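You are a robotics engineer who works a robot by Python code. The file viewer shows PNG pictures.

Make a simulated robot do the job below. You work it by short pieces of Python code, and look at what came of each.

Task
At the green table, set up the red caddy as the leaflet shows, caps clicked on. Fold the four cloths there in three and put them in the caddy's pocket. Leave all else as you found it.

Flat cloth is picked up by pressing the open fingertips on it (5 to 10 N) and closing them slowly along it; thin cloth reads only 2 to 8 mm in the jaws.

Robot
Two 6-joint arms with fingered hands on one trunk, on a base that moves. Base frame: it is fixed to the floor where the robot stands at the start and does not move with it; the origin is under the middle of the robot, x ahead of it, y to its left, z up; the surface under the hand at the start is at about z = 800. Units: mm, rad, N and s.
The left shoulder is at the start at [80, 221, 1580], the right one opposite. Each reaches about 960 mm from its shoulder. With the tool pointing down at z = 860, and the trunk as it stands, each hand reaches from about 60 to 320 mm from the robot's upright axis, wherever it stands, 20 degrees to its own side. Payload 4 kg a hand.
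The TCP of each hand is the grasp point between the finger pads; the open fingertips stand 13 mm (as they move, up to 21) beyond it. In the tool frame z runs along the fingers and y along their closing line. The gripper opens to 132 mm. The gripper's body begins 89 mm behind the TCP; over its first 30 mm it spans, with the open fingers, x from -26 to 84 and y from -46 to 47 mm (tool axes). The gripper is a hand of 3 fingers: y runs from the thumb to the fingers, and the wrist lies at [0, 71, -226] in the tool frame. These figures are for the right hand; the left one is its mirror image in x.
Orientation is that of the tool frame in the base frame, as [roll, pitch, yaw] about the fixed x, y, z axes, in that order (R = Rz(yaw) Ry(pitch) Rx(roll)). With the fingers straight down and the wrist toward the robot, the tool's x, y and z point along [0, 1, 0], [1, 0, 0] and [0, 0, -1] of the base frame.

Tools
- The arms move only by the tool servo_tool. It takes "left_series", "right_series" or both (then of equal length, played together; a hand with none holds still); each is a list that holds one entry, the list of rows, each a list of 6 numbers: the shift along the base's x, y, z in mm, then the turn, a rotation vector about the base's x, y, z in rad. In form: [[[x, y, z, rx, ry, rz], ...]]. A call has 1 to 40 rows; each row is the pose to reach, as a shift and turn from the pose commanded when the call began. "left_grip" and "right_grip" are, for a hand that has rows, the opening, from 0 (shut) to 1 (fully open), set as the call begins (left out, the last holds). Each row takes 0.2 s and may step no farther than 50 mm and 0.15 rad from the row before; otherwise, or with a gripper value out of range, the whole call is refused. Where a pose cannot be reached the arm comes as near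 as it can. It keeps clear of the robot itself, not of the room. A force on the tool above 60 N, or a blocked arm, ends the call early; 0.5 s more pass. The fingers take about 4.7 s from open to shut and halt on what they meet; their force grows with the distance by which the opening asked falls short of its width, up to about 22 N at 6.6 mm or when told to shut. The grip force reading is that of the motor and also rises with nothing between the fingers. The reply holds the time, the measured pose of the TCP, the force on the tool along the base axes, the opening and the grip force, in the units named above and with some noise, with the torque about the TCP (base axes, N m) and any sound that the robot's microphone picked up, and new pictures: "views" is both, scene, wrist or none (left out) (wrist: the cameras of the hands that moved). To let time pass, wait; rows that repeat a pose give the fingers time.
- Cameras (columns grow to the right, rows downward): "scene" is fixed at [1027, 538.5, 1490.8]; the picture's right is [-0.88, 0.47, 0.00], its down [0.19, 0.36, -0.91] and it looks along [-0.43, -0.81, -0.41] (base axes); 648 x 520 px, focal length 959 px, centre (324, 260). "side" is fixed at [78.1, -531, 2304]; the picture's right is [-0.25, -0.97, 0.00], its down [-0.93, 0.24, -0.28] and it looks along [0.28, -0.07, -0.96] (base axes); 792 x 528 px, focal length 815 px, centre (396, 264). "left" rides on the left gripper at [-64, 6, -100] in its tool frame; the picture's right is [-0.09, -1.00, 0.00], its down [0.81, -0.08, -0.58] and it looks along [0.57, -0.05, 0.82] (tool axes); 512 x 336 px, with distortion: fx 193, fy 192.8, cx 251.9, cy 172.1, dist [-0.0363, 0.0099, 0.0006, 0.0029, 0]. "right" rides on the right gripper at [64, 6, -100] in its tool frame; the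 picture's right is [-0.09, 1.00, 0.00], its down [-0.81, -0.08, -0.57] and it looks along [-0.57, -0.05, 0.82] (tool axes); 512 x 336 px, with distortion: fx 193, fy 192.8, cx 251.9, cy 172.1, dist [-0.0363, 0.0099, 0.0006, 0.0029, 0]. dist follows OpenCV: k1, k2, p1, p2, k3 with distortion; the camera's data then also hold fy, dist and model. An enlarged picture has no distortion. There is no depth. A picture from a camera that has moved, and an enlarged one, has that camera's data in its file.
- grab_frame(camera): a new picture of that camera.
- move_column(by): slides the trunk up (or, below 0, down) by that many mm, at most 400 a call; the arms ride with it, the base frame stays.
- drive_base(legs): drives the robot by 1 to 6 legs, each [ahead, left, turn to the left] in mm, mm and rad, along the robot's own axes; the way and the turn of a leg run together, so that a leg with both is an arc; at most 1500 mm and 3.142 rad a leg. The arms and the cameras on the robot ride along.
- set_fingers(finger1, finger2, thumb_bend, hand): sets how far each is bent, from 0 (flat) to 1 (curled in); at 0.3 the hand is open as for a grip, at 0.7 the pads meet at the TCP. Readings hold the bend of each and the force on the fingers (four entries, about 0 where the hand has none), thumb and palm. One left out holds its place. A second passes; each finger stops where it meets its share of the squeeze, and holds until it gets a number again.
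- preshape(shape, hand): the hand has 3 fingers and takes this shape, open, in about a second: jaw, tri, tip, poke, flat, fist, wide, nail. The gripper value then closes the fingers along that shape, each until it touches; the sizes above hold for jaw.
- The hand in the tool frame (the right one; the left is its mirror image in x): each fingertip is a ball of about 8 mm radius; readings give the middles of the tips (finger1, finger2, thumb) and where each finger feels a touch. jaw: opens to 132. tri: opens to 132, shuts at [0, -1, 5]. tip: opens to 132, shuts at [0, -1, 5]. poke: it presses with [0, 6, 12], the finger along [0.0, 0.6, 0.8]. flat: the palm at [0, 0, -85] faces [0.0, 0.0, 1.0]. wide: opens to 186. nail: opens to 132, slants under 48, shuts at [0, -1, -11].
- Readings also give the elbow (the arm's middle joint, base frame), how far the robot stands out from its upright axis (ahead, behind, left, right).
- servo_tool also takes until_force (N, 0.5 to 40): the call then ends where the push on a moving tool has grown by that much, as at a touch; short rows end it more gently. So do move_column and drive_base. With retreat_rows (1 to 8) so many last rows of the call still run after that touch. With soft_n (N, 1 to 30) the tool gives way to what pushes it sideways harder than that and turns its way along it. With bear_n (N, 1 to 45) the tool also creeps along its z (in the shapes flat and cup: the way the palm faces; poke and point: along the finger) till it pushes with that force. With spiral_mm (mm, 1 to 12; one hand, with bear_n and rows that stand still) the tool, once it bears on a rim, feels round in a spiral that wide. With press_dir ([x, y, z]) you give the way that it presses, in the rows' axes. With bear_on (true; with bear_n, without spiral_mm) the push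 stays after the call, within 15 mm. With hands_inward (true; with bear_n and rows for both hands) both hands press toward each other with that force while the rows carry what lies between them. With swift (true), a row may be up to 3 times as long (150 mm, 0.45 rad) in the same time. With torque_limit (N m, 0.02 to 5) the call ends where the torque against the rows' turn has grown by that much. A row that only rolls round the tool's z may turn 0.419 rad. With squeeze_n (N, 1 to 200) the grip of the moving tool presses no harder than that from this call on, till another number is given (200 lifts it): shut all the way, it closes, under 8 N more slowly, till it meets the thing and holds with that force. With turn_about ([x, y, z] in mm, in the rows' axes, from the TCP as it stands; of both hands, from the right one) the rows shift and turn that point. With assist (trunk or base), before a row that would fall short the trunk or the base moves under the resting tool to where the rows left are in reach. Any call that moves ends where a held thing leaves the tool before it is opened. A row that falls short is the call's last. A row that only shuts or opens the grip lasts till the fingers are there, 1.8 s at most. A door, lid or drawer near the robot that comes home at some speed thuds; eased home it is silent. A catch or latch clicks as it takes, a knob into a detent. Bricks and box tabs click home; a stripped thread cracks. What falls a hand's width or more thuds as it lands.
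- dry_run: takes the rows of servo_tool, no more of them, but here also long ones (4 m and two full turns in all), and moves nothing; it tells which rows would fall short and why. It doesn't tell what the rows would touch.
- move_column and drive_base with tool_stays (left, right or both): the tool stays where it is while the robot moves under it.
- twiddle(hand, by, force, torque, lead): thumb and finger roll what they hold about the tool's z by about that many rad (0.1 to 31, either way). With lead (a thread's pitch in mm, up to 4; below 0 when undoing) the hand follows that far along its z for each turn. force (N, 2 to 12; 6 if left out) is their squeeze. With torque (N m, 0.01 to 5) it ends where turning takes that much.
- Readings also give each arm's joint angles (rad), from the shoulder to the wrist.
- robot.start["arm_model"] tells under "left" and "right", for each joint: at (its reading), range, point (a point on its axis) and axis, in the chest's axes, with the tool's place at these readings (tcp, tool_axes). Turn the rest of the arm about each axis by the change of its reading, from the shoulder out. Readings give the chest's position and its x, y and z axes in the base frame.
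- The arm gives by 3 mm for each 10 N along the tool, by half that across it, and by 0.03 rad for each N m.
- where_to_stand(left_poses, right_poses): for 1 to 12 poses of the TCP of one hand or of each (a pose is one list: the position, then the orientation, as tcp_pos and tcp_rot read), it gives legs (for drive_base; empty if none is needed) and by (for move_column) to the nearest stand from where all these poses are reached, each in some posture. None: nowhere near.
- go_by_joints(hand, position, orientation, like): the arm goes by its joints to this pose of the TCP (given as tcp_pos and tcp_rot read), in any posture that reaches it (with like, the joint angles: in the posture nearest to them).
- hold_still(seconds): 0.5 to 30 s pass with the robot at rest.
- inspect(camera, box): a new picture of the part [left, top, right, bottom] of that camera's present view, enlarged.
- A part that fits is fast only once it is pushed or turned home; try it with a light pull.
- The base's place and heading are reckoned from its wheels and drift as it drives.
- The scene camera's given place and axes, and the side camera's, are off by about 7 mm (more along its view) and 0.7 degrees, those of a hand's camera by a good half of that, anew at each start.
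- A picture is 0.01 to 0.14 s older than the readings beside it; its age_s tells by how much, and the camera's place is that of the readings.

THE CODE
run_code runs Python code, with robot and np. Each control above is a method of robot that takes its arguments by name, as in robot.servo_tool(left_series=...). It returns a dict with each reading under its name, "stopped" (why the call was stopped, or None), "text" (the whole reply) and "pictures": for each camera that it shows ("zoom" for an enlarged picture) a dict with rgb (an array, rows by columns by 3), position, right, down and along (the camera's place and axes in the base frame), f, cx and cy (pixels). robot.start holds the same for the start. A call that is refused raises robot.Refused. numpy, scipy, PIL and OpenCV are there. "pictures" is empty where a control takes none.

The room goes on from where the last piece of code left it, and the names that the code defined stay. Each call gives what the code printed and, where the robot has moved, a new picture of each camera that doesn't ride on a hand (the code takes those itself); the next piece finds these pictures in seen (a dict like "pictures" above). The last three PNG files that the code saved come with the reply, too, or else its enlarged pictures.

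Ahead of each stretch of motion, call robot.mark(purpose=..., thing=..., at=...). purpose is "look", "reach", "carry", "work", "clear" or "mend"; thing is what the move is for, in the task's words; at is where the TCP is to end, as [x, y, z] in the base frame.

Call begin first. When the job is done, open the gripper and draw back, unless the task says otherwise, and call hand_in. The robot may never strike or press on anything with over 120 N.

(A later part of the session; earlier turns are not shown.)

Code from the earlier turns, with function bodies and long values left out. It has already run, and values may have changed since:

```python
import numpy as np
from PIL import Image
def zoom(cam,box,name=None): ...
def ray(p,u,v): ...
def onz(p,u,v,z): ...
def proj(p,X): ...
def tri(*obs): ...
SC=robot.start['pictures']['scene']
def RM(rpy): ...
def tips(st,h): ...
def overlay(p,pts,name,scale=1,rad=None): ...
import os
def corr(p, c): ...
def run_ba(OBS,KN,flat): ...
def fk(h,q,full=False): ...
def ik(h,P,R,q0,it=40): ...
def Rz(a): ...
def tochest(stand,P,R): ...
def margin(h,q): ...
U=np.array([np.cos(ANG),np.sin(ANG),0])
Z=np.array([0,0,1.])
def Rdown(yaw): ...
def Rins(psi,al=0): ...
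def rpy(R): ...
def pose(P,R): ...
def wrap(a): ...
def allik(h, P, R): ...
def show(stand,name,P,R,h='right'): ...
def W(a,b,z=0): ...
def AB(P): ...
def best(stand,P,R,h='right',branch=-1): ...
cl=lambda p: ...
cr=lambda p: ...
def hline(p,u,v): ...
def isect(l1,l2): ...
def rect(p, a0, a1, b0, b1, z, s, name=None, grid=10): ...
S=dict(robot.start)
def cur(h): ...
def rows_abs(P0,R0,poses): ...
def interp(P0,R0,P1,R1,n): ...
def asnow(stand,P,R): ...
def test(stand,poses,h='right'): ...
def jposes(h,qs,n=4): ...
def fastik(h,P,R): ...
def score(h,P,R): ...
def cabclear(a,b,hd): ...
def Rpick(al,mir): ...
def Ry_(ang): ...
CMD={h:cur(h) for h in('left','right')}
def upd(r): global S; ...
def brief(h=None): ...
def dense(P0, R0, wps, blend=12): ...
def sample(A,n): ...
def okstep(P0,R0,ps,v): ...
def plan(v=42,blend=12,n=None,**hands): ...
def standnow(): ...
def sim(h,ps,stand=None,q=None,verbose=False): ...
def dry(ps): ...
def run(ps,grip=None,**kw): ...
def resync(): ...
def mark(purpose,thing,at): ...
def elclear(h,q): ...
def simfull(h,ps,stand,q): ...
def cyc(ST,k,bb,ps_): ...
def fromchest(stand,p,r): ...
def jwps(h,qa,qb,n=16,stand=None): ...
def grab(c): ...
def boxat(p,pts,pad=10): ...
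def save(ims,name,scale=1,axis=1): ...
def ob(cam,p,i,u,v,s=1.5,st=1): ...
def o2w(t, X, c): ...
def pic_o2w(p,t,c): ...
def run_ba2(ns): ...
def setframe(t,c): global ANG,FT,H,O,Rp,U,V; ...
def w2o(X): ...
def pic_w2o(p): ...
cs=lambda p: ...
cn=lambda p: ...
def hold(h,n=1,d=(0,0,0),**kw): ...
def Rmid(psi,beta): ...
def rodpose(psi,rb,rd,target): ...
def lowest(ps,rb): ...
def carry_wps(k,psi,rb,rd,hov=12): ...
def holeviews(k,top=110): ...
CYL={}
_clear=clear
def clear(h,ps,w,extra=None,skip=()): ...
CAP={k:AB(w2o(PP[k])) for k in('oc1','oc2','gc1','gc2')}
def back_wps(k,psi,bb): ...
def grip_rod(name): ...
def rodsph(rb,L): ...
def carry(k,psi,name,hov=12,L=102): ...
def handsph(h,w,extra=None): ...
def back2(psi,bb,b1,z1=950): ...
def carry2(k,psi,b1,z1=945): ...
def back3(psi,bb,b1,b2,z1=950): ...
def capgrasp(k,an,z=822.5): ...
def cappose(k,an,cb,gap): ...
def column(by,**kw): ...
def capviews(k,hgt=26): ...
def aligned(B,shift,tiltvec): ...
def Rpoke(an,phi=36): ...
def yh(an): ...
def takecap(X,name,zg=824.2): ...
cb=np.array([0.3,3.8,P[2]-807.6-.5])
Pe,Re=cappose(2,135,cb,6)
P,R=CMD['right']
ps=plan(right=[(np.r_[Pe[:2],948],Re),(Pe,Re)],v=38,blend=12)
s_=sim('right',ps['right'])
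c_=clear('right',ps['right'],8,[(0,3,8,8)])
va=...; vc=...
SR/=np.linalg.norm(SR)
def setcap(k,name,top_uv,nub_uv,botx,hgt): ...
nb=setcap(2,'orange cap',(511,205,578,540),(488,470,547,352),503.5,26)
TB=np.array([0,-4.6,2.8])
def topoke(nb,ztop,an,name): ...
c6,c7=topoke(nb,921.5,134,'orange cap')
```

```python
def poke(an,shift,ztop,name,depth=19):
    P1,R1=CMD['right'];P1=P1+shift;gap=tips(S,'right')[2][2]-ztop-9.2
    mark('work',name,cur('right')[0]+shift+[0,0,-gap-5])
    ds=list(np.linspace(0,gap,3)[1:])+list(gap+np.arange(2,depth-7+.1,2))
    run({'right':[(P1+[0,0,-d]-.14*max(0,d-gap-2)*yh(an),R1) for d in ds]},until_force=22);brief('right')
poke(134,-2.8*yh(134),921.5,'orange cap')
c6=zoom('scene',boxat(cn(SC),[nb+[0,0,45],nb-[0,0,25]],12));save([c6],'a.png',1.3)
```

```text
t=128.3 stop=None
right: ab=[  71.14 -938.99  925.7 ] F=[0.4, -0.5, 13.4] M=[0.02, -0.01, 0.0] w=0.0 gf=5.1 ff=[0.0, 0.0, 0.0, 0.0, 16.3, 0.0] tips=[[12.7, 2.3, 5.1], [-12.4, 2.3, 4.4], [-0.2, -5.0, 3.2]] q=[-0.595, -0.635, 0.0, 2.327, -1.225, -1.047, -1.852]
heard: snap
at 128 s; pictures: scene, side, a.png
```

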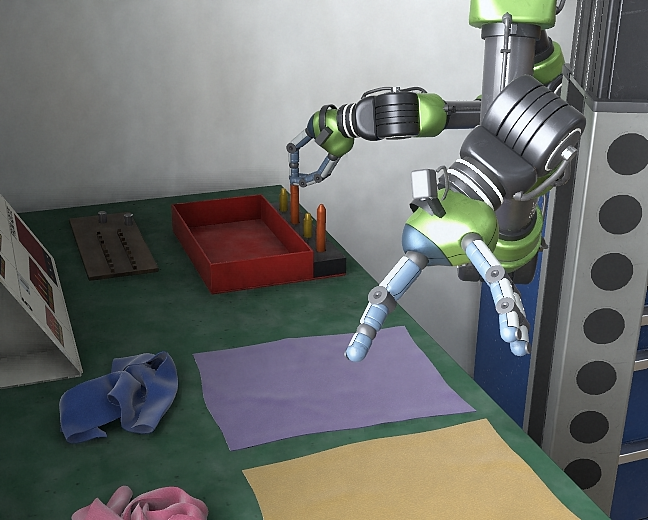

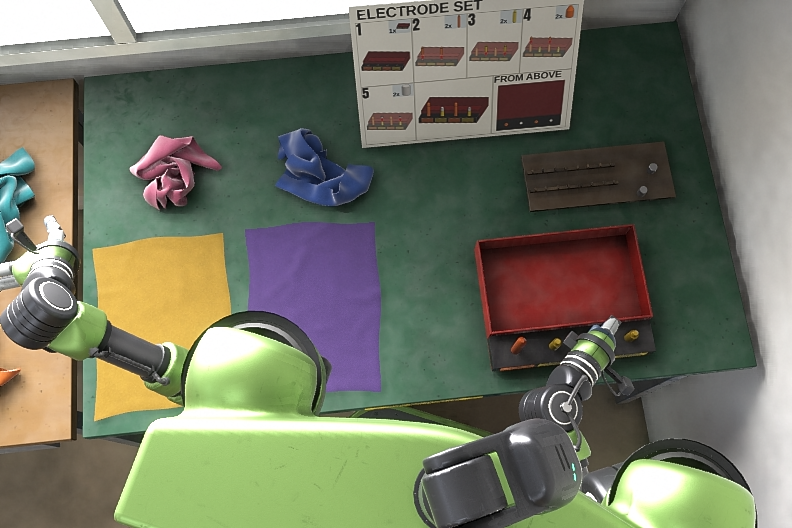

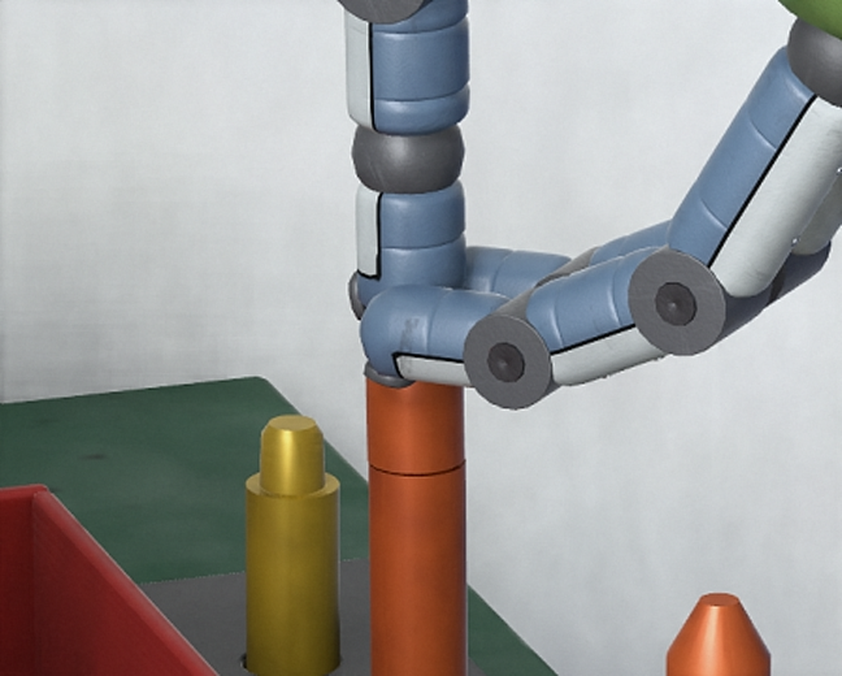

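```python
CYL['r3']=(*AB(nb)[:2],921,8)
g,Rg=capgrasp('gc1',118,824)
P,R=CMD['right'];Pm=cur('right')[0]
mark('reach','grey cap',g)
w=[(np.r_[Pm[:2],955],R),(W(215,-1020,940),Rpoke(126,16)),(g+[0,0,50],Rg),(g+[0,0,26],Rg)]
ps=plan(right=w,v=38,blend=18)
s_=sim('right',ps['right']);c_=_clear('right',ps['right'],22);print(len(ps['right']),s_,dry(ps).split('\n')[0],c_)
if s_['err']<.002:
    run(ps,grip={'right':23/132});brief('right')
    z1=zoom('right',[150,70,350,220]);save([z1],'a.png',2)
    c6=zoom('scene',[265,170,345,240]);save([c6],'b.png',1.6)
```

```text
13 {'worst': (np.float64(0.18), 1, array([-0.55, -0.58,  0.  ,  2.39, -1.11, -1.08, -2.01])), 'err': np.float64(0.0), 'jump': np.float64(0.2), 'q': array([-0.04,  0.56,  0.  ,  1.08, -0.49, -1.13, -2.32])} every row is in reach {'wF': (28, 9, 18), 'wR': (28, 9, 18), 'tray': (29, 12, 28), 'gc1': (11, 12, 28), 'gc2': (25, 12, 38), 'r3': (0, 0, 18)}
t=131.8 stop=None
right: ab=[  359.17 -1095.31   850.3 ] F=[-0.1, 0.1, 0.4] M=[-0.01, -0.01, 0.01] w=23.2 gf=0.0 ff=[0.1, 0.0, 0.0, 0.1, 0.1, 0.1] tips=[[12.2, 19.1, 5.3], [-12.2, 18.8, 5.2], [0.2, -20.7, 4.2]] q=[-0.042, 0.545, 0.0, 1.115, -0.487, -1.143, -2.334]
at 132 s; pictures: scene, side, a.png, b.png
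```

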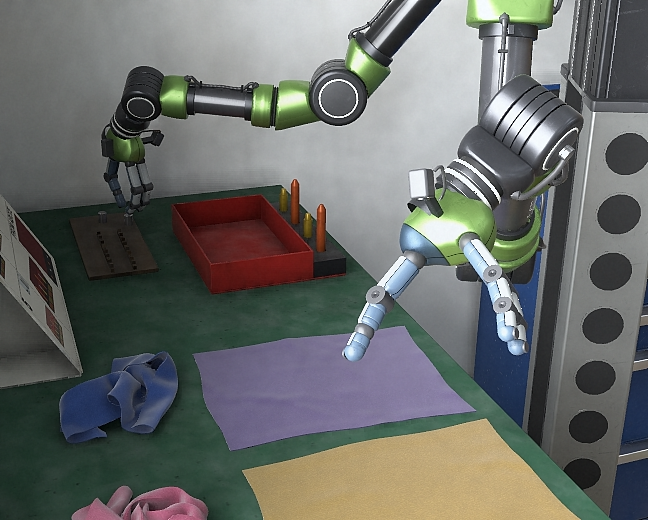

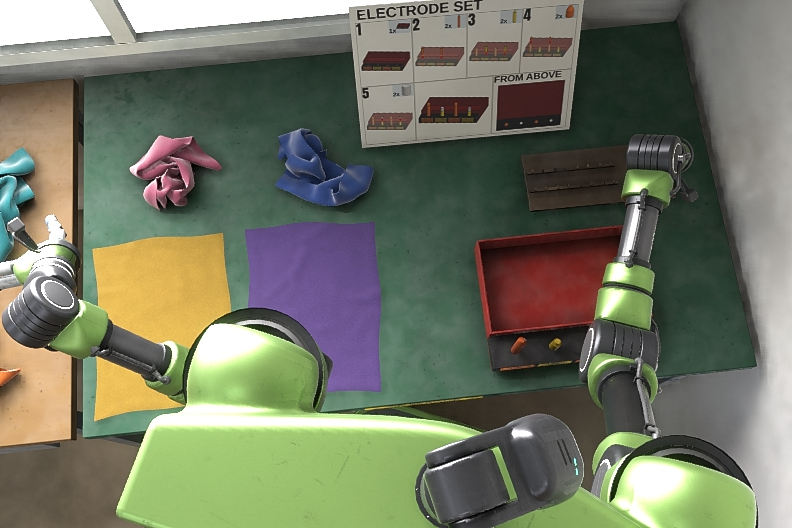

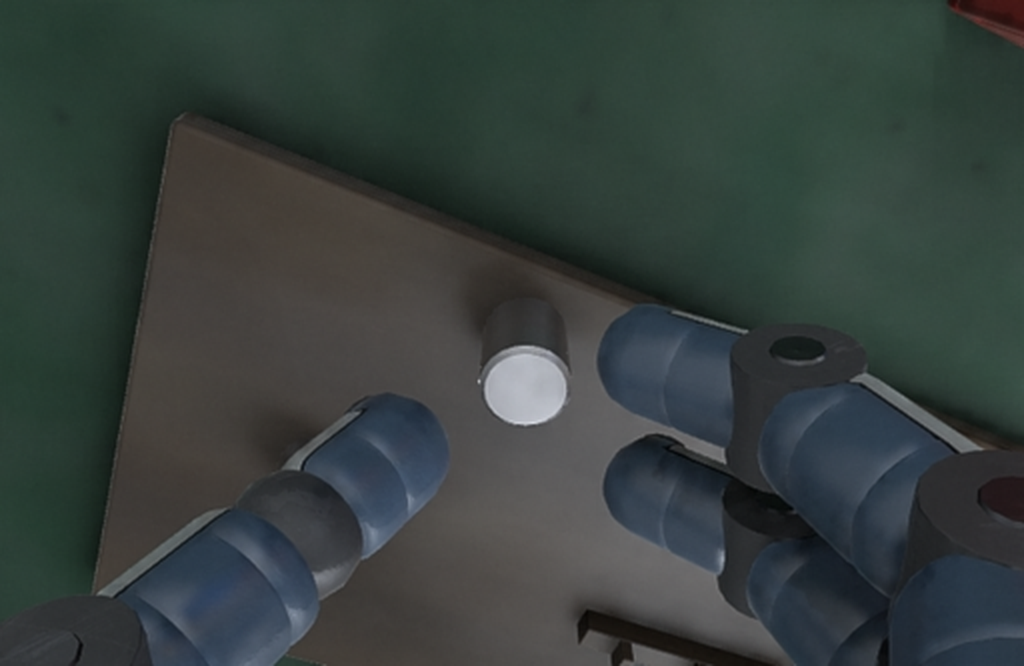

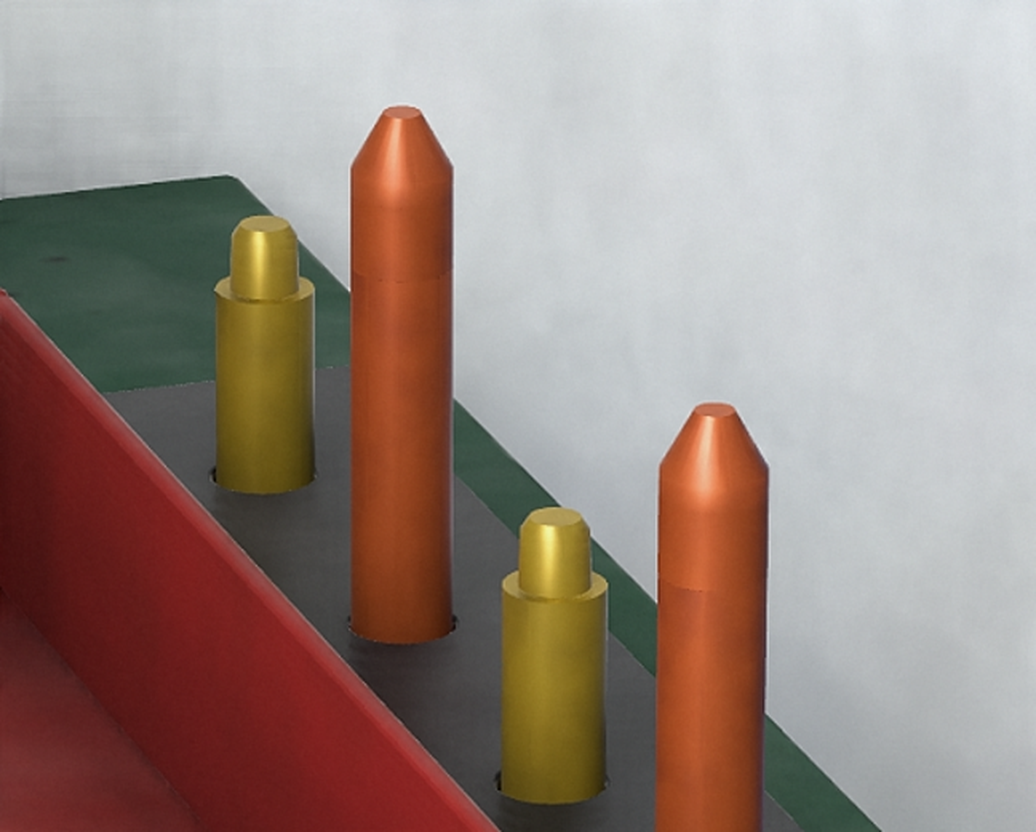

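```python
X=onz(cr(z1),262.5,194,827.7);print(AB(X),CAP['gc1'])
ok=takecap((X+W(*CAP['gc1']))/2,'grey cap')
del CYL['gc1']
P,R=cur('right');cb=np.array([0.3,4.2,P[2]-807.6-1])
Pe,Re=cappose(1,146,cb,6);P,R=CMD['right'];Pe=Pe+1.2*U
ps=plan(right=[(P+[0,0,45],R),(W(290,-1010,905),Ry_(128)),(W(150,-880,920),Re),(np.r_[Pe[:2],920],Re),(Pe,Re)],v=36,blend=14)
s_=sim('right',ps['right']);c_=clear('right',ps['right'],8,[(0,3,8,8)]);print(len(ps['right']),s_,dry(ps).split('\n')[0],c_)
if ok and s_['err']<.002 and S['right_finger forces'][4]>3 and min(v[0] for k,v in c_.items() if k in('r1','r3','wF','wR','wN'))>10:
    mark('carry','grey cap',Pe)
    run(ps);brief('right');va,vb,vc=capviews(1,20)
    save([np.array(Image.open('c.png'))],'b.png');os.remove('c.png')
```

```text
[  360.31 -1095.     827.7 ] [  359.41 -1094.08   828.12]
t=133.3 stop=None
right: ab=[  360.89 -1097.39   825.  ] F=[0.1, 0.0, 0.2] M=[0.01, 0.01, 0.0] w=23.2 gf=0.1 ff=[0.1, 0.0, 0.0, 0.1, 0.1, 0.0] tips=[[12.2, 19.1, 5.3], [-12.2, 18.8, 5.2], [0.2, -20.7, 4.2]] q=[-0.04, 0.559, 0.0, 1.018, -0.506, -1.068, -2.29]
t=135.2 stop=None
right: ab=[  360.88 -1097.29   824.9 ] F=[0.0, -0.3, 0.0] M=[0.03, 0.0, 0.01] w=6.1 gf=6.4 ff=[2.7, 3.7, 0.0, 0.0, 6.4, 0.1] tips=[[12.1, 9.0, 4.9], [-12.1, 10.0, 5.9], [-0.1, -13.6, 3.9]] q=[-0.04, 0.559, 0.0, 1.019, -0.506, -1.068, -2.29]
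[[7.2, 5.2, 4.8], [-6.7, 6.3, 5.3], [-0.1, -6.8, 3.9]]
14 {'worst': (np.float64(0.2), 12, array([-0.4 , -0.34,  0.  ,  2.37, -0.37, -1.43, -2.61])), 'err': np.float64(0.0), 'jump': np.float64(0.17), 'q': array([-0.4 , -0.36,  0.  ,  2.35, -0.37, -1.39, -2.59])} every row is in reach {'table': (11, 0.0, 39), 'wF': (27, 4.0, 18), 'wR': (28, 3.75, 18), 'tray': (3, 0.0, 39), 'r1': (27, 12.5, 25), 'gc2': (16, 0.0, 35), 'r2': (5, 13.75, 39)}
t=139.3 stop=None
right: ab=[  75.83 -873.33  901.1 ] F=[-0.3, 0.1, -0.3] M=[-0.02, -0.05, 0.01] w=6.1 gf=5.6 ff=[3.1, 4.4, 0.0, 0.2, 6.6, 0.0] tips=[[12.1, 9.0, 4.9], [-12.0, 8.7, 6.6], [-0.1, -13.6, 3.9]] q=[-0.396, -0.372, 0.0, 2.361, -0.375, -1.388, -2.597]
at 139 s; pictures: scene, side, a.png, b.png
```

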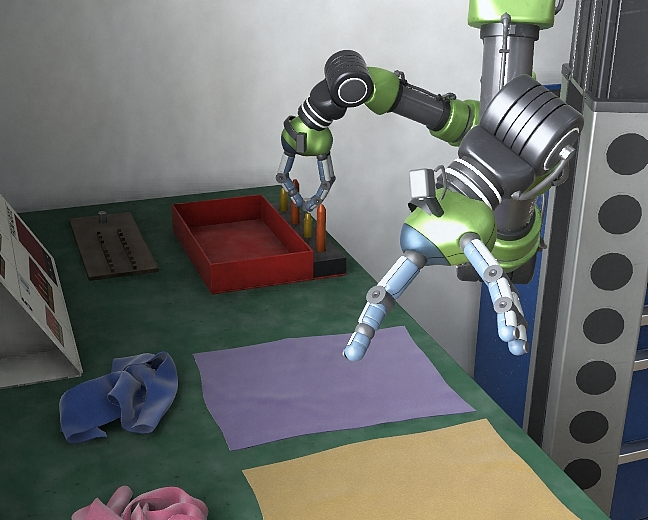

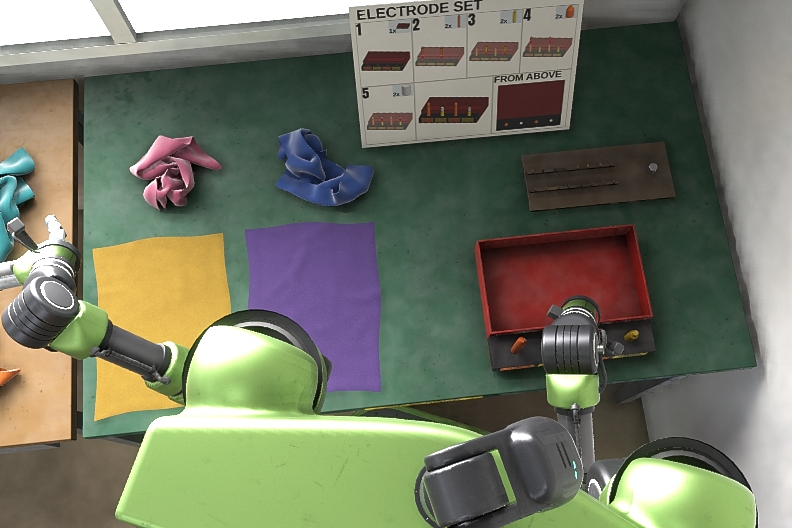

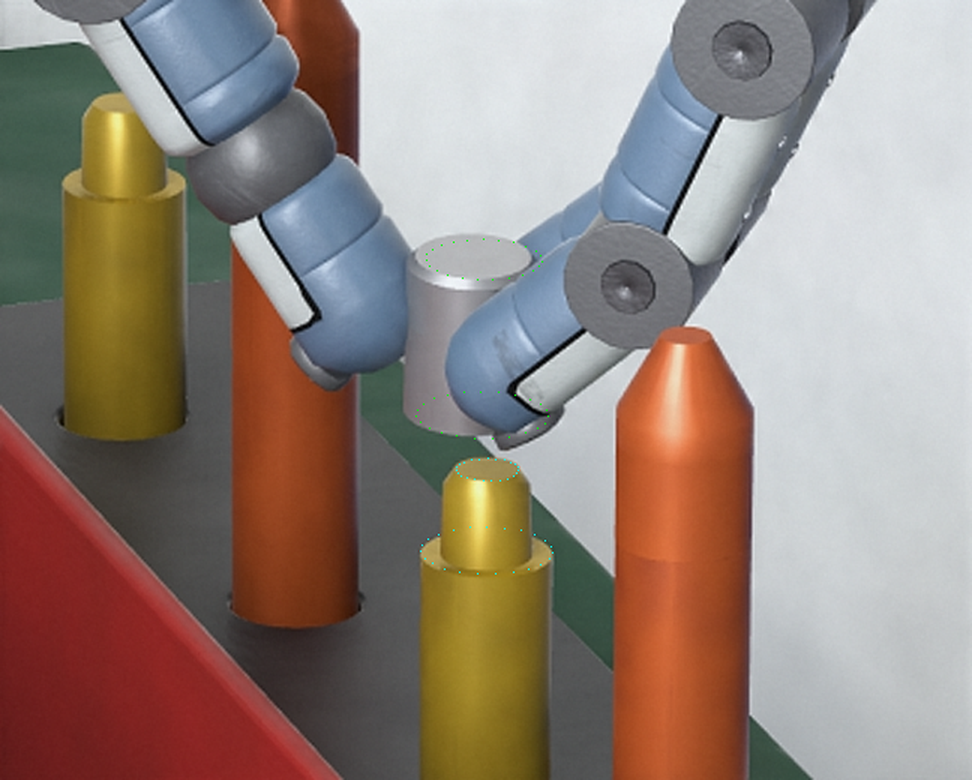

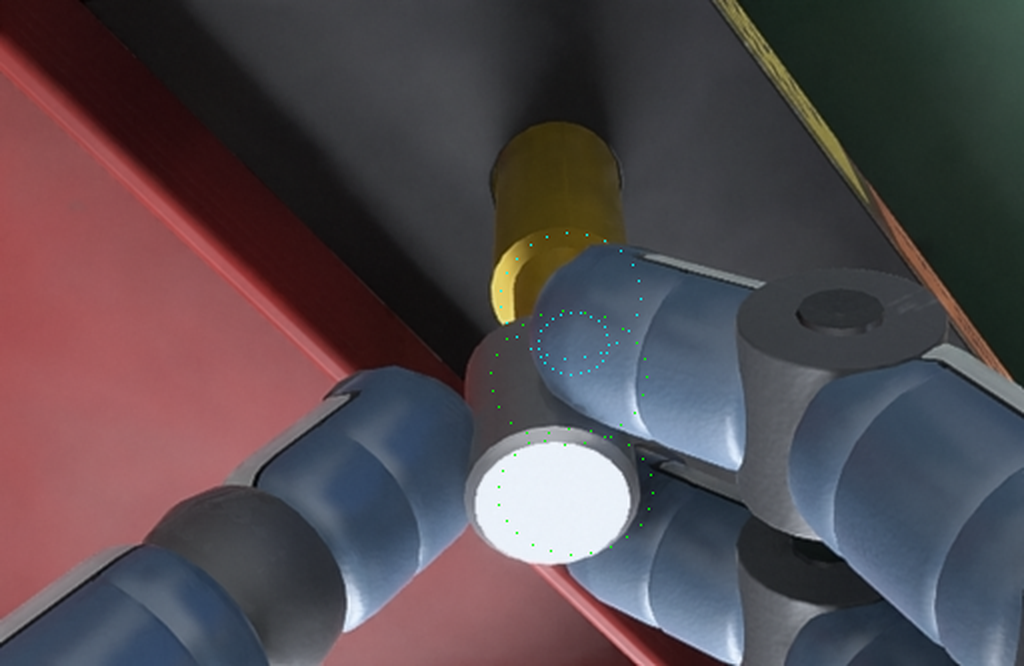

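```python
nb=setcap(1,'grey cap',(472,257,553,502),(488,469,565,339),468,20)
c5=zoom('scene',boxat(cn(SC),[nb+[0,0,45],nb-[0,0,25]],12));save([c5],'c.png',1.2)
zexp=nb[2]-9+cb[2];print('expected tcp z',zexp)
TB=np.array([0,-3.2,3.2])
if not S['stopped'] and S['right_tcp_pos'][2]<zexp+1.5:
    c6,c7=topoke(nb,888.5,146,'grey cap')
```

```text
top [  73.9  -871.89  905.1 ] [0.3, 0.3] nub [  71.68 -871.91  877.5 ] [0.4, 0.4] lat -0.006718357047404424 B [  73.91 -871.9   885.1 ]
t=141.5 stop=None
right: ab=[  73.56 -873.05  884.  ] F=[-0.1, 0.2, 0.3] M=[-0.02, -0.02, 0.01] w=5.8 gf=7.8 ff=[3.4, 5.1, 0.0, 0.0, 7.4, 0.1] tips=[[12.1, 9.0, 4.9], [-12.0, 8.7, 6.6], [-0.1, -13.6, 3.9]] q=[-0.398, -0.394, 0.0, 2.325, -0.38, -1.333, -2.574]
expected tcp z 884.8
t=145.7 stop=None
right: ab=[  67.8  -869.55  904.4 ] F=[0.0, -0.7, 0.0] M=[0.04, -0.02, 0.07] w=0.0 gf=2.9 ff=[0.1, 0.0, 0.0, 0.1, 0.1, 0.0] tips=[[12.5, 2.8, 5.6], [-11.7, 4.1, 5.1], [-0.5, -5.3, 2.3]] q=[-0.916, -0.674, 0.0, 2.286, -1.283, -1.133, -1.733]
thumb [  72.76 -872.27  905.67] cap [  71.68 -871.91  877.5 ] [478.87 276.27] [486.25 392.3 ] [579.81 383.09]
at 146 s; pictures: scene, side, c.png, a.png, b.png
```

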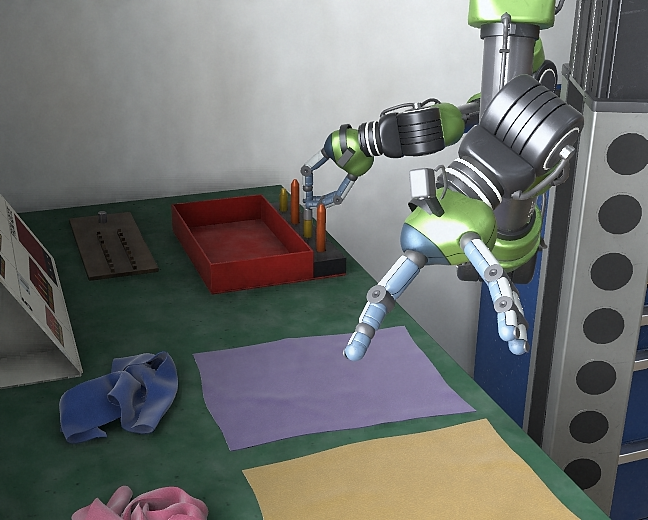

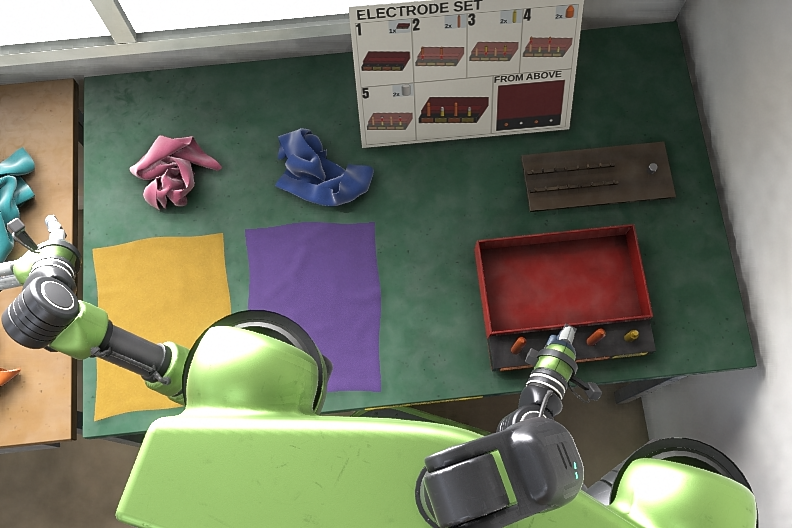

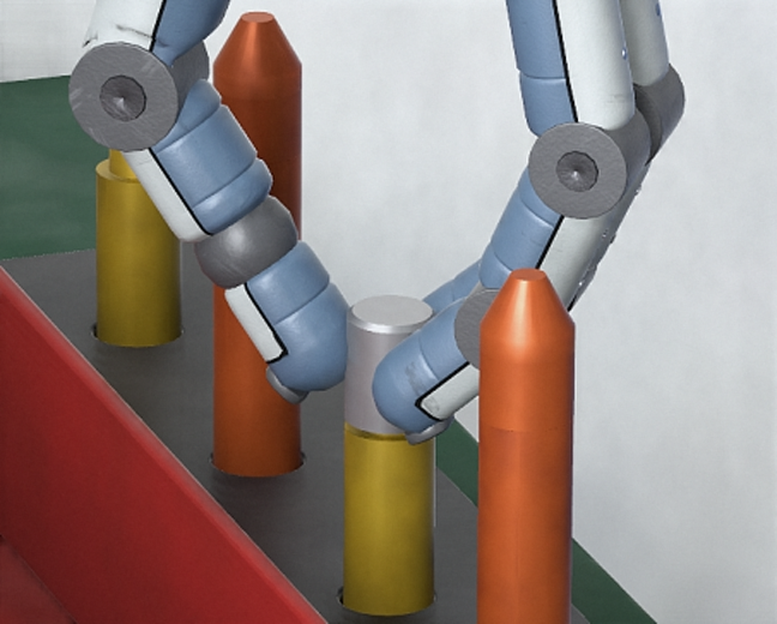

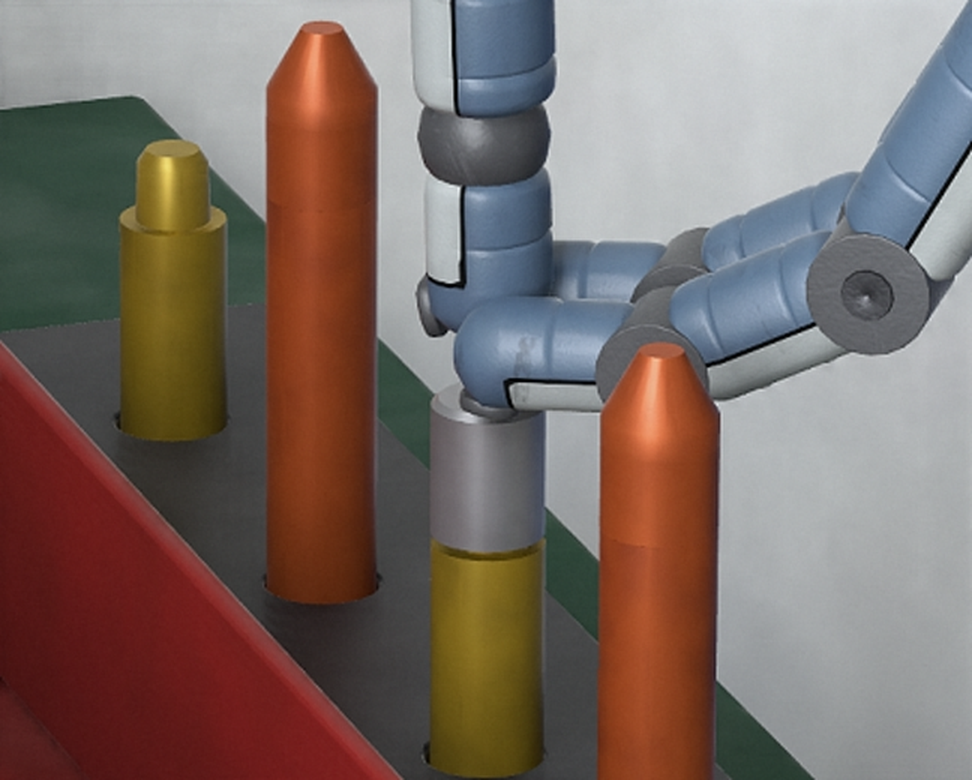

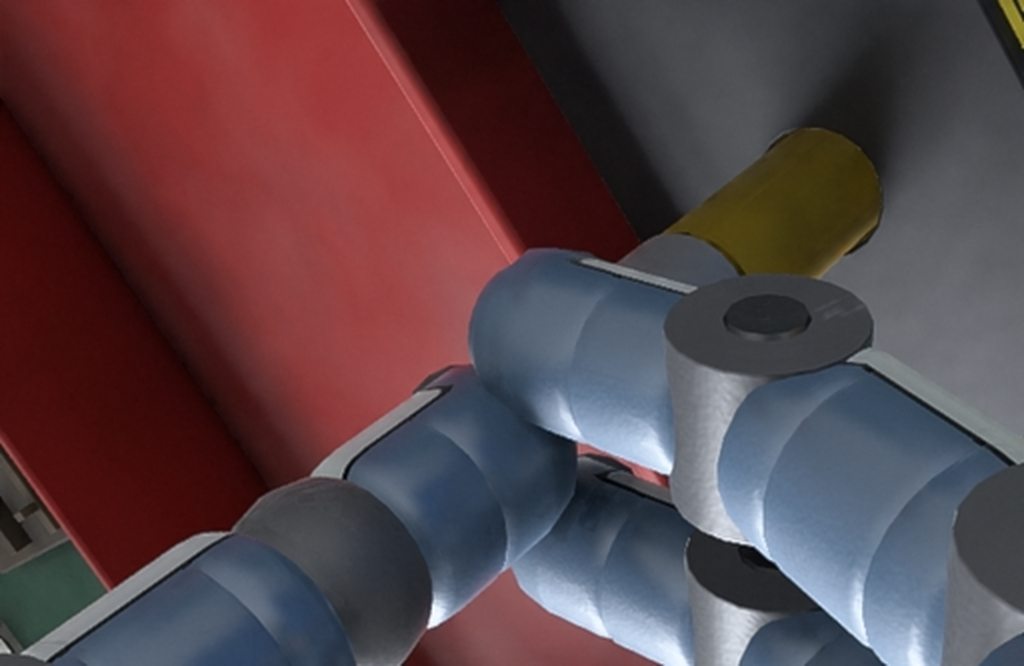

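```python
poke(146,0.3*yh(146),888,'grey cap')
c6=zoom('scene',boxat(cn(SC),[nb+[0,0,45],nb-[0,0,25]],12));save([c6],'a.png',1.3)
```

```text
t=147.6 stop=None
right: ab=[  67.76 -867.94  892.9 ] F=[-2.7, 0.2, 20.6] M=[-0.08, -0.19, 0.08] w=0.0 gf=4.2 ff=[0.0, 13.5, 0.0, 0.0, 18.4, 0.1] tips=[[11.9, 1.6, 4.2], [-11.9, -1.9, 0.4], [0.0, -6.7, 2.8]] q=[-0.923, -0.668, 0.0, 2.243, -1.312, -1.126, -1.681]
heard: snap
at 148 s; pictures: scene, side, a.png
```

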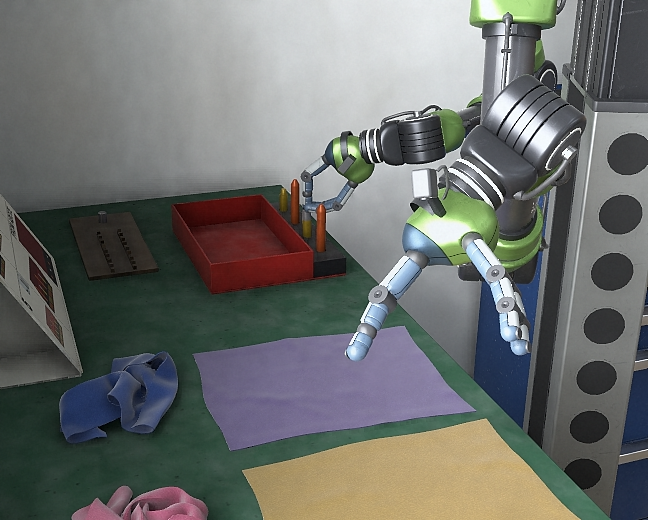

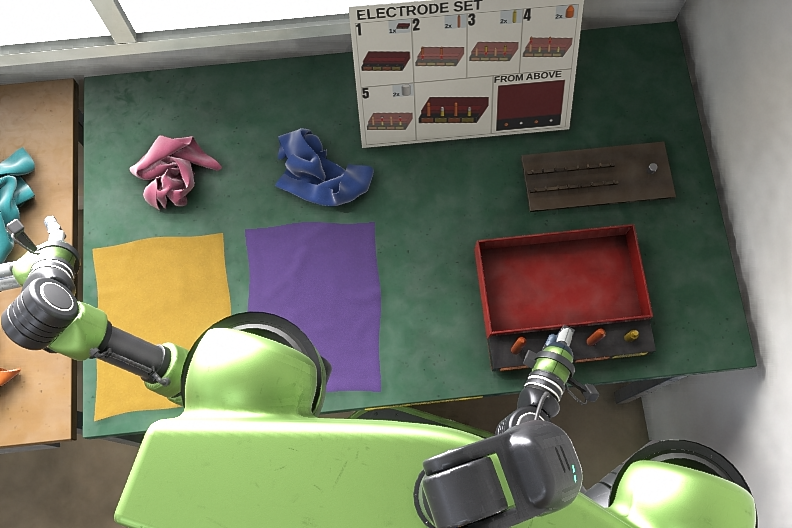

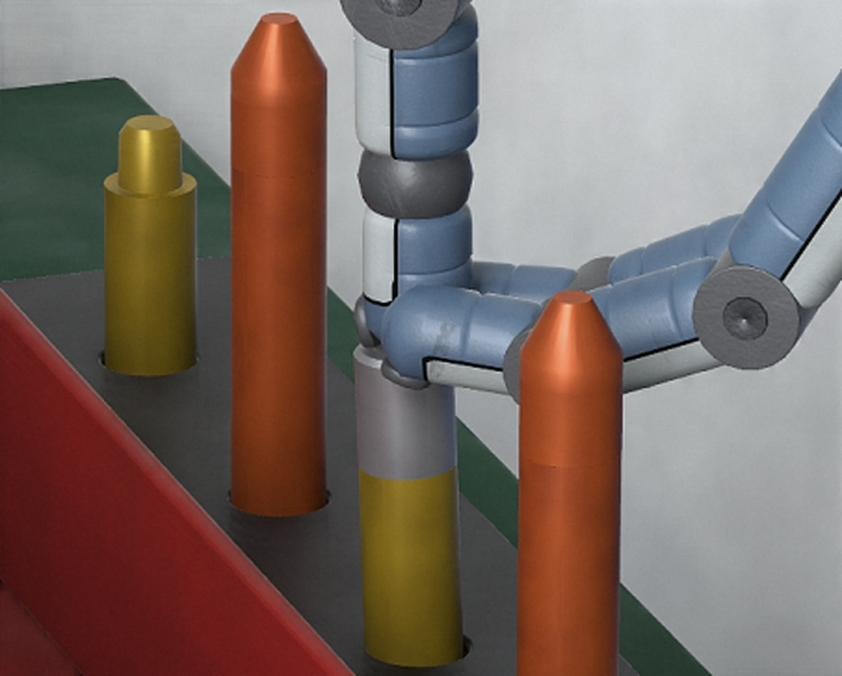

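```python
CYL['r2']=(*AB(nb)[:2],887,8)
g,Rg=capgrasp('gc2',135,824)
P,R=CMD['right'];Pm=cur('right')[0]
w=[(np.r_[Pm[:2],945],R),(W(165,-915,950),Rpoke(142,22)),(g+[-20,15,62],Rg),(g+[0,0,42],Rg),(g+[0,0,26],Rg)]
ps=plan(right=w,v=38,blend=14)
s_=sim('right',ps['right']);c_=clear('right',ps['right'],22);print(len(ps['right']),s_,dry(ps).split('\n')[0],c_,sim('right',[(g,Rg)],q=s_['q']))
if s_['err']<.002 and min(v[0] for k,v in c_.items() if k in('r1','r3','wF','wR','wN'))>10:
    mark('reach','grey cap',g)
    run(ps,grip={'right':23/132});brief('right')
    z1=zoom('right',[150,70,350,220]);save([z1],'a.png',2)
```

```text
16 {'worst': (np.float64(0.17), 2, array([-0.8 , -0.61,  0.  ,  2.4 , -1.12, -1.12, -1.98])), 'err': np.float64(0.0), 'jump': np.float64(0.23), 'q': array([ 0.  ,  0.73,  0.  ,  0.79, -0.32, -0.88, -2.63])} every row is in reach {'block': (28, 0.0, 18), 'wN': (27, 0.0, 28), 'tray': (29, 15.75, 18), 'r1': (25, 1.5, 25), 'gc2': (11, 15.75, 18), 'r2': (0, 0.0, 38)} {'worst': (np.float64(0.42), 0, array([ 0.  ,  0.76,  0.  ,  0.65, -0.35, -0.78, -2.59])), 'err': np.float64(0.0), 'jump': np.float64(0.13), 'q': array([ 0.  ,  0.76,  0.  ,  0.65, -0.35, -0.78, -2.59])}
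t=151.7 stop=None
right: ab=[  406.34 -1123.61   850.6 ] F=[0.0, -0.1, 0.2] M=[0.02, 0.0, 0.01] w=23.2 gf=0.0 ff=[0.0, 0.1, 0.0, 0.1, 0.1, 0.0] tips=[[12.7, 19.2, 4.9], [-12.4, 18.4, 4.9], [0.0, -21.0, 4.4]] q=[0.003, 0.707, 0.0, 0.836, -0.309, -0.897, -2.651]
at 152 s; pictures: scene, side, a.png
```

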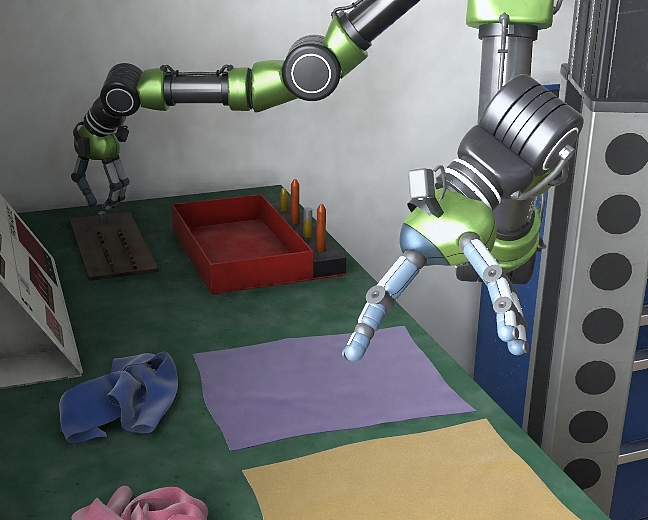

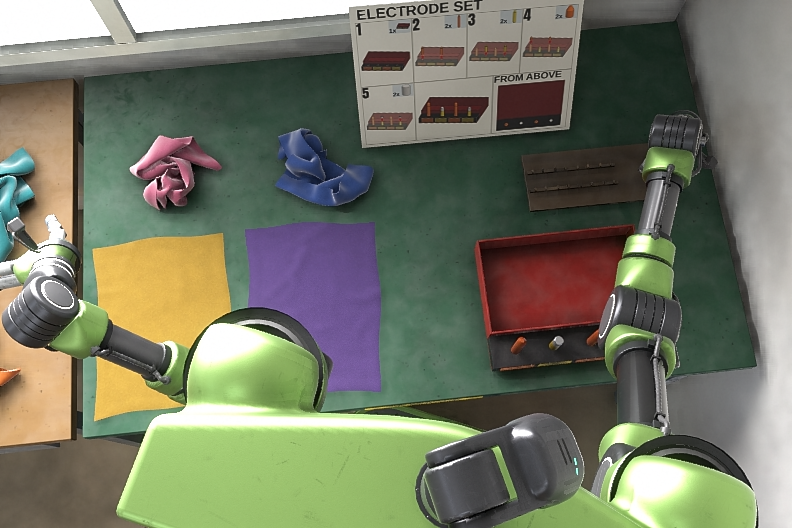

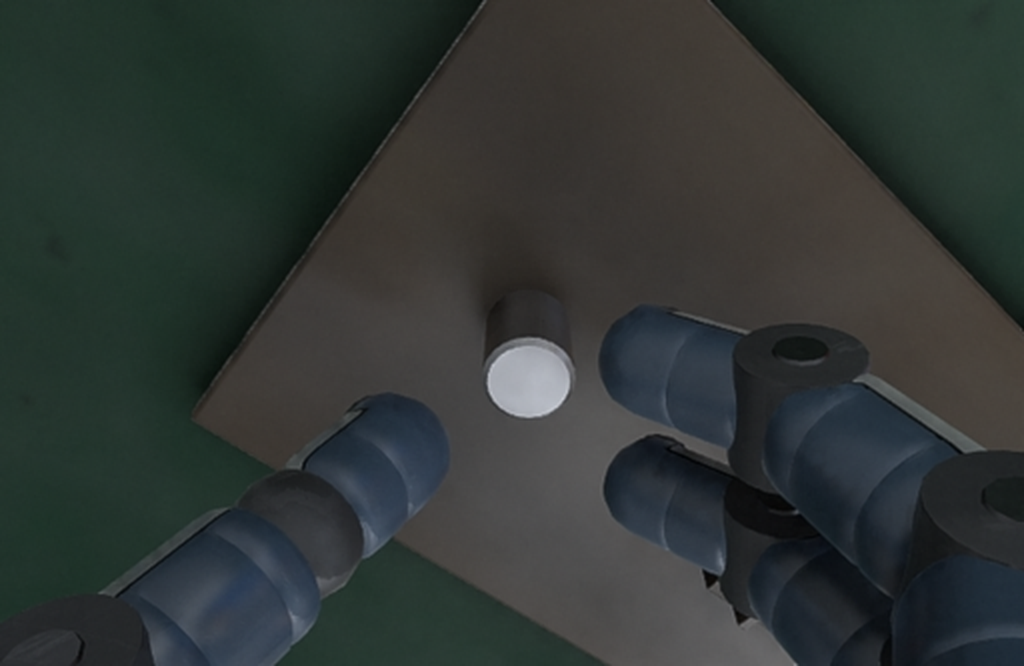

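```python
X=onz(cr(z1),264.5,190.5,827.7);print(AB(X),CAP['gc2'])
ok=takecap((X+W(*CAP['gc2']))/2,'grey cap')
del CYL['gc2']
P,R=cur('right');cb=np.array([0.0,2.8,P[2]-807.6-1])
Pe,Re=cappose(3,134,cb,6);P,R=CMD['right'];Pe=Pe+.6*U
ps=plan(right=[(P+[0,0,45],R),(W(280,-1085,905),Re),(np.r_[Pe[:2],922],Re),(Pe,Re)],v=36,blend=14)
s_=sim('right',ps['right']);c_=clear('right',ps['right'],8,[(0,3,8,8)]);print(len(ps['right']),s_,dry(ps).split('\n')[0],c_)
if ok and s_['err']<.002 and S['right_finger forces'][4]>3 and min(v[0] for k,v in c_.items() if k in('r1','r3','wF','wR','wN'))>10:
    mark('carry','grey cap',Pe)
    run(ps);brief('right');va,vb,vc=capviews(3,20)
    save([np.array(Image.open('c.png'))],'b.png');os.remove('c.png')
```

```text
[  405.97 -1123.07   827.7 ] [  405.1  -1122.41   828.18]
t=153.2 stop=None
right: ab=[  406.86 -1124.35   824.4 ] F=[0.0, 0.0, 0.1] M=[0.0, 0.01, 0.02] w=23.2 gf=0.0 ff=[0.0, 0.1, 0.0, 0.0, 0.0, 0.1] tips=[[12.7, 19.2, 4.9], [-12.4, 18.4, 4.9], [0.0, -21.0, 4.4]] q=[0.003, 0.735, 0.0, 0.707, -0.335, -0.801, -2.609]
t=155.0 stop=None
right: ab=[  406.81 -1124.76   824.4 ] F=[0.3, -0.1, 0.1] M=[0.0, 0.06, 0.01] w=5.8 gf=9.0 ff=[3.7, 5.4, 0.0, 0.0, 8.5, 0.0] tips=[[12.3, 9.7, 5.4], [-12.6, 11.8, 6.2], [-0.2, -11.2, 4.1]] q=[0.003, 0.735, 0.0, 0.707, -0.335, -0.799, -2.609]
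[[7.4, 7.4, 3.6], [-6.6, 7.9, 4.5], [-0.4, -3.7, 2.9]]
14 {'worst': (np.float64(0.14), 11, array([ 0.08, -0.17,  0.  ,  2.26, -0.21, -1.42, -2.86])), 'err': np.float64(0.0), 'jump': np.float64(0.22), 'q': array([ 0.09, -0.25,  0.  ,  2.26, -0.2 , -1.35, -2.85])} every row is in reach {'table': (10, 0.0, 39), 'tray': (3, 0.0, 39), 'r3': (24, 13.5, 24), 'r4': (4, 13.75, 39)}
t=158.3 stop=None
right: ab=[   74.11 -1012.83   900.9 ] F=[-0.2, -0.5, -0.1] M=[0.07, -0.02, 0.03] w=5.8 gf=9.2 ff=[3.7, 5.3, 0.0, 0.1, 8.5, 0.1] tips=[[12.3, 9.7, 5.4], [-11.5, 11.2, 5.5], [-0.2, -11.2, 4.1]] q=[0.101, -0.253, 0.0, 2.271, -0.195, -1.339, -2.868]
at 158 s; pictures: scene, side, a.png, b.png
```

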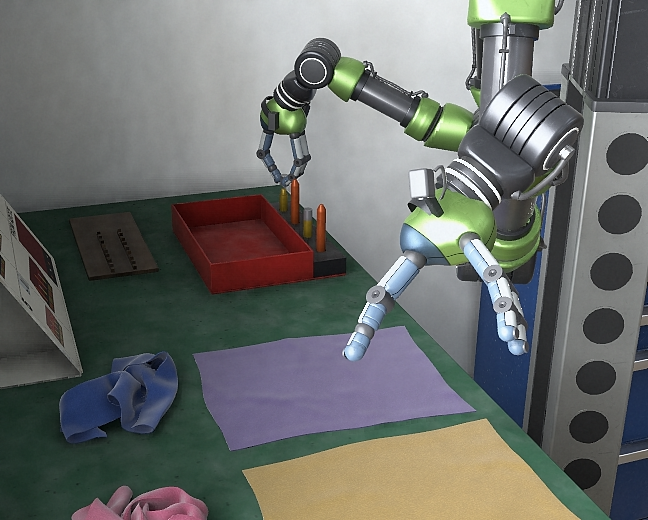

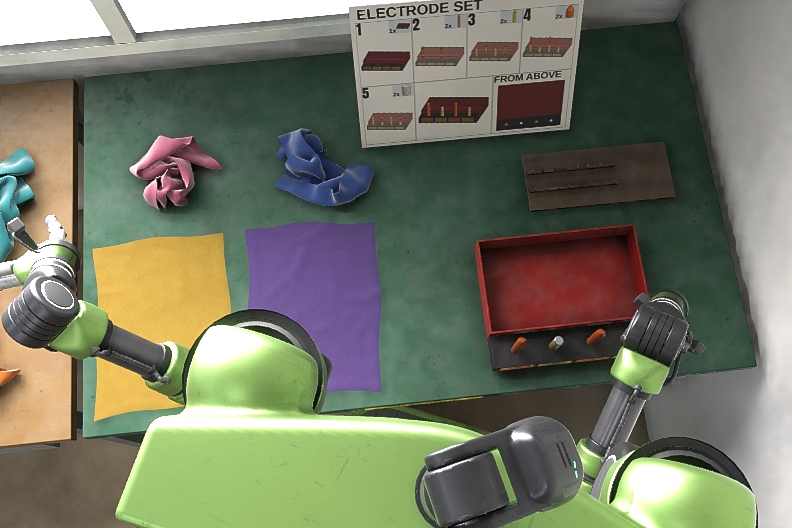

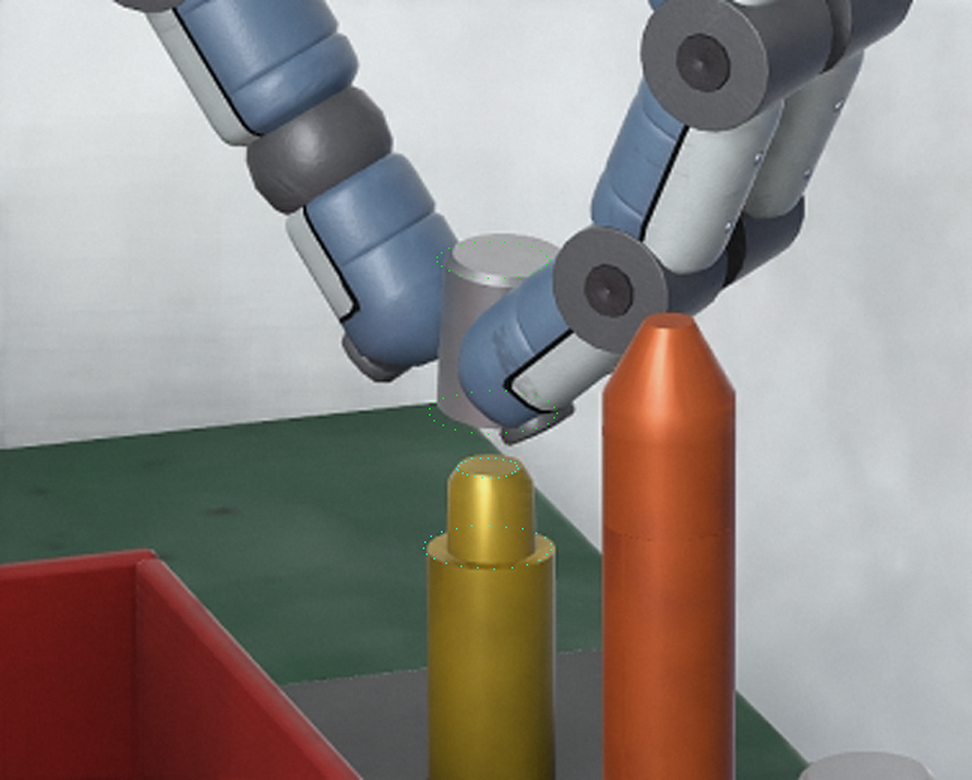

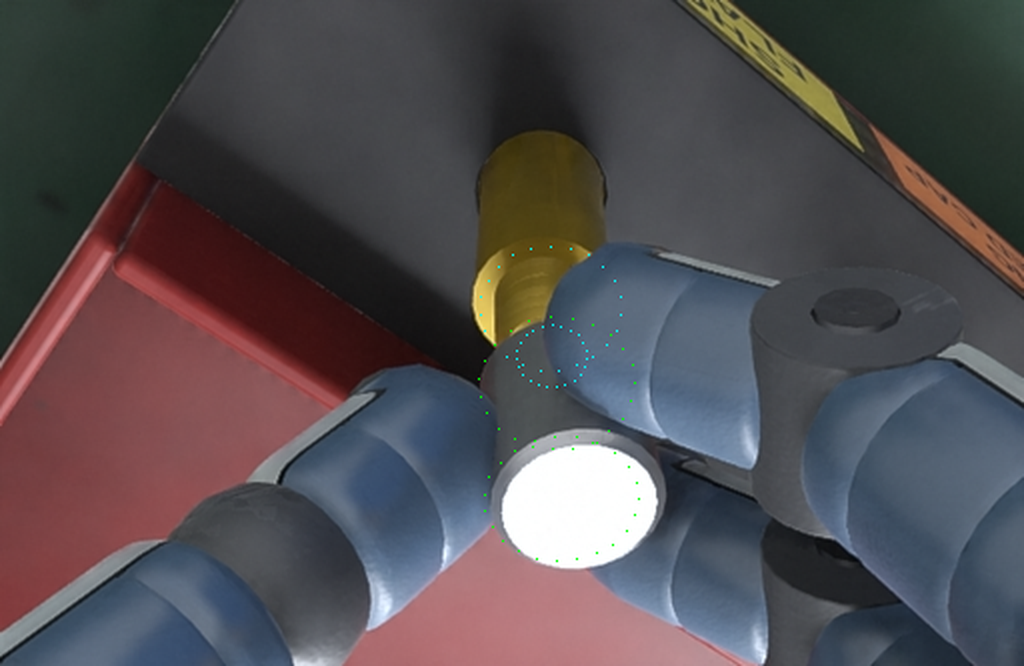

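```python
nb=setcap(3,'grey cap',(508,256,580,506),(491,466,545,351),501,20)
c5=zoom('scene',boxat(cn(SC),[nb+[0,0,45],nb-[0,0,25]],12));save([c5],'c.png',1.2)
zexp=nb[2]-9+cb[2];print('expected tcp z',zexp)
Rk=Rpoke(132);pt=interp(np.r_[CMD['right'][0][:2],906],CMD['right'][1],np.r_[nb[:2],904]-Rk@TB,Rk,6)+[(np.r_[nb[:2],886]-Rk@TB,Rk)]
chk=simfull('right',pt,standnow(),np.array(S['right_joint angles']));print(chk,_clear('right',pt,0,skip=['r4']))
if not S['stopped'] and S['right_tcp_pos'][2]<zexp+1.5 and chk[2]<.002:
    c6,c7=topoke(nb,888.5,132,'grey cap')
```

```text
top [   70.81 -1009.58   905.9 ] [0.2, 0.2] nub [   72.64 -1011.74   877.9 ] [0.4, 0.4] lat -0.7424755943185368 B [   71.51 -1009.83   885.9 ]
t=161.0 stop=None
right: ab=[   76.49 -1014.61   882.5 ] F=[-0.2, 0.2, 2.5] M=[0.02, 0.0, 0.02] w=6.1 gf=8.6 ff=[3.5, 5.7, 0.1, 0.1, 8.0, 0.0] tips=[[12.3, 9.7, 5.4], [-12.3, 12.0, 4.2], [-0.2, -11.2, 4.1]] q=[0.098, -0.237, 0.0, 2.208, -0.204, -1.328, -2.864]
expected tcp z 884.6999999999999
(0.18, 29, 0.0, 0.27, array([-0.19, -0.61,  0.  ,  2.21, -1.14, -0.68, -1.93])) {'wN': (23, 6, 28), 'r3': (16, 4, 22)}
t=165.1 stop=None
right: ab=[   68.71 -1008.37   905.3 ] F=[0.4, -0.8, 0.1] M=[0.06, 0.03, -0.01] w=0.0 gf=2.5 ff=[0.0, 0.0, 0.0, 0.0, 0.0, 0.0] tips=[[12.1, 2.3, 5.1], [-12.1, 3.0, 4.9], [0.5, -5.1, 3.3]] q=[-0.176, -0.623, 0.0, 2.264, -1.091, -0.679, -1.998]
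thumb [   72.41 -1013.19   905.67] cap [   72.64 -1011.74   877.9 ] [483.95 275.51] [486.04 391.92] [581.54 385.95]
at 165 s; pictures: scene, side, c.png, a.png, b.png
```

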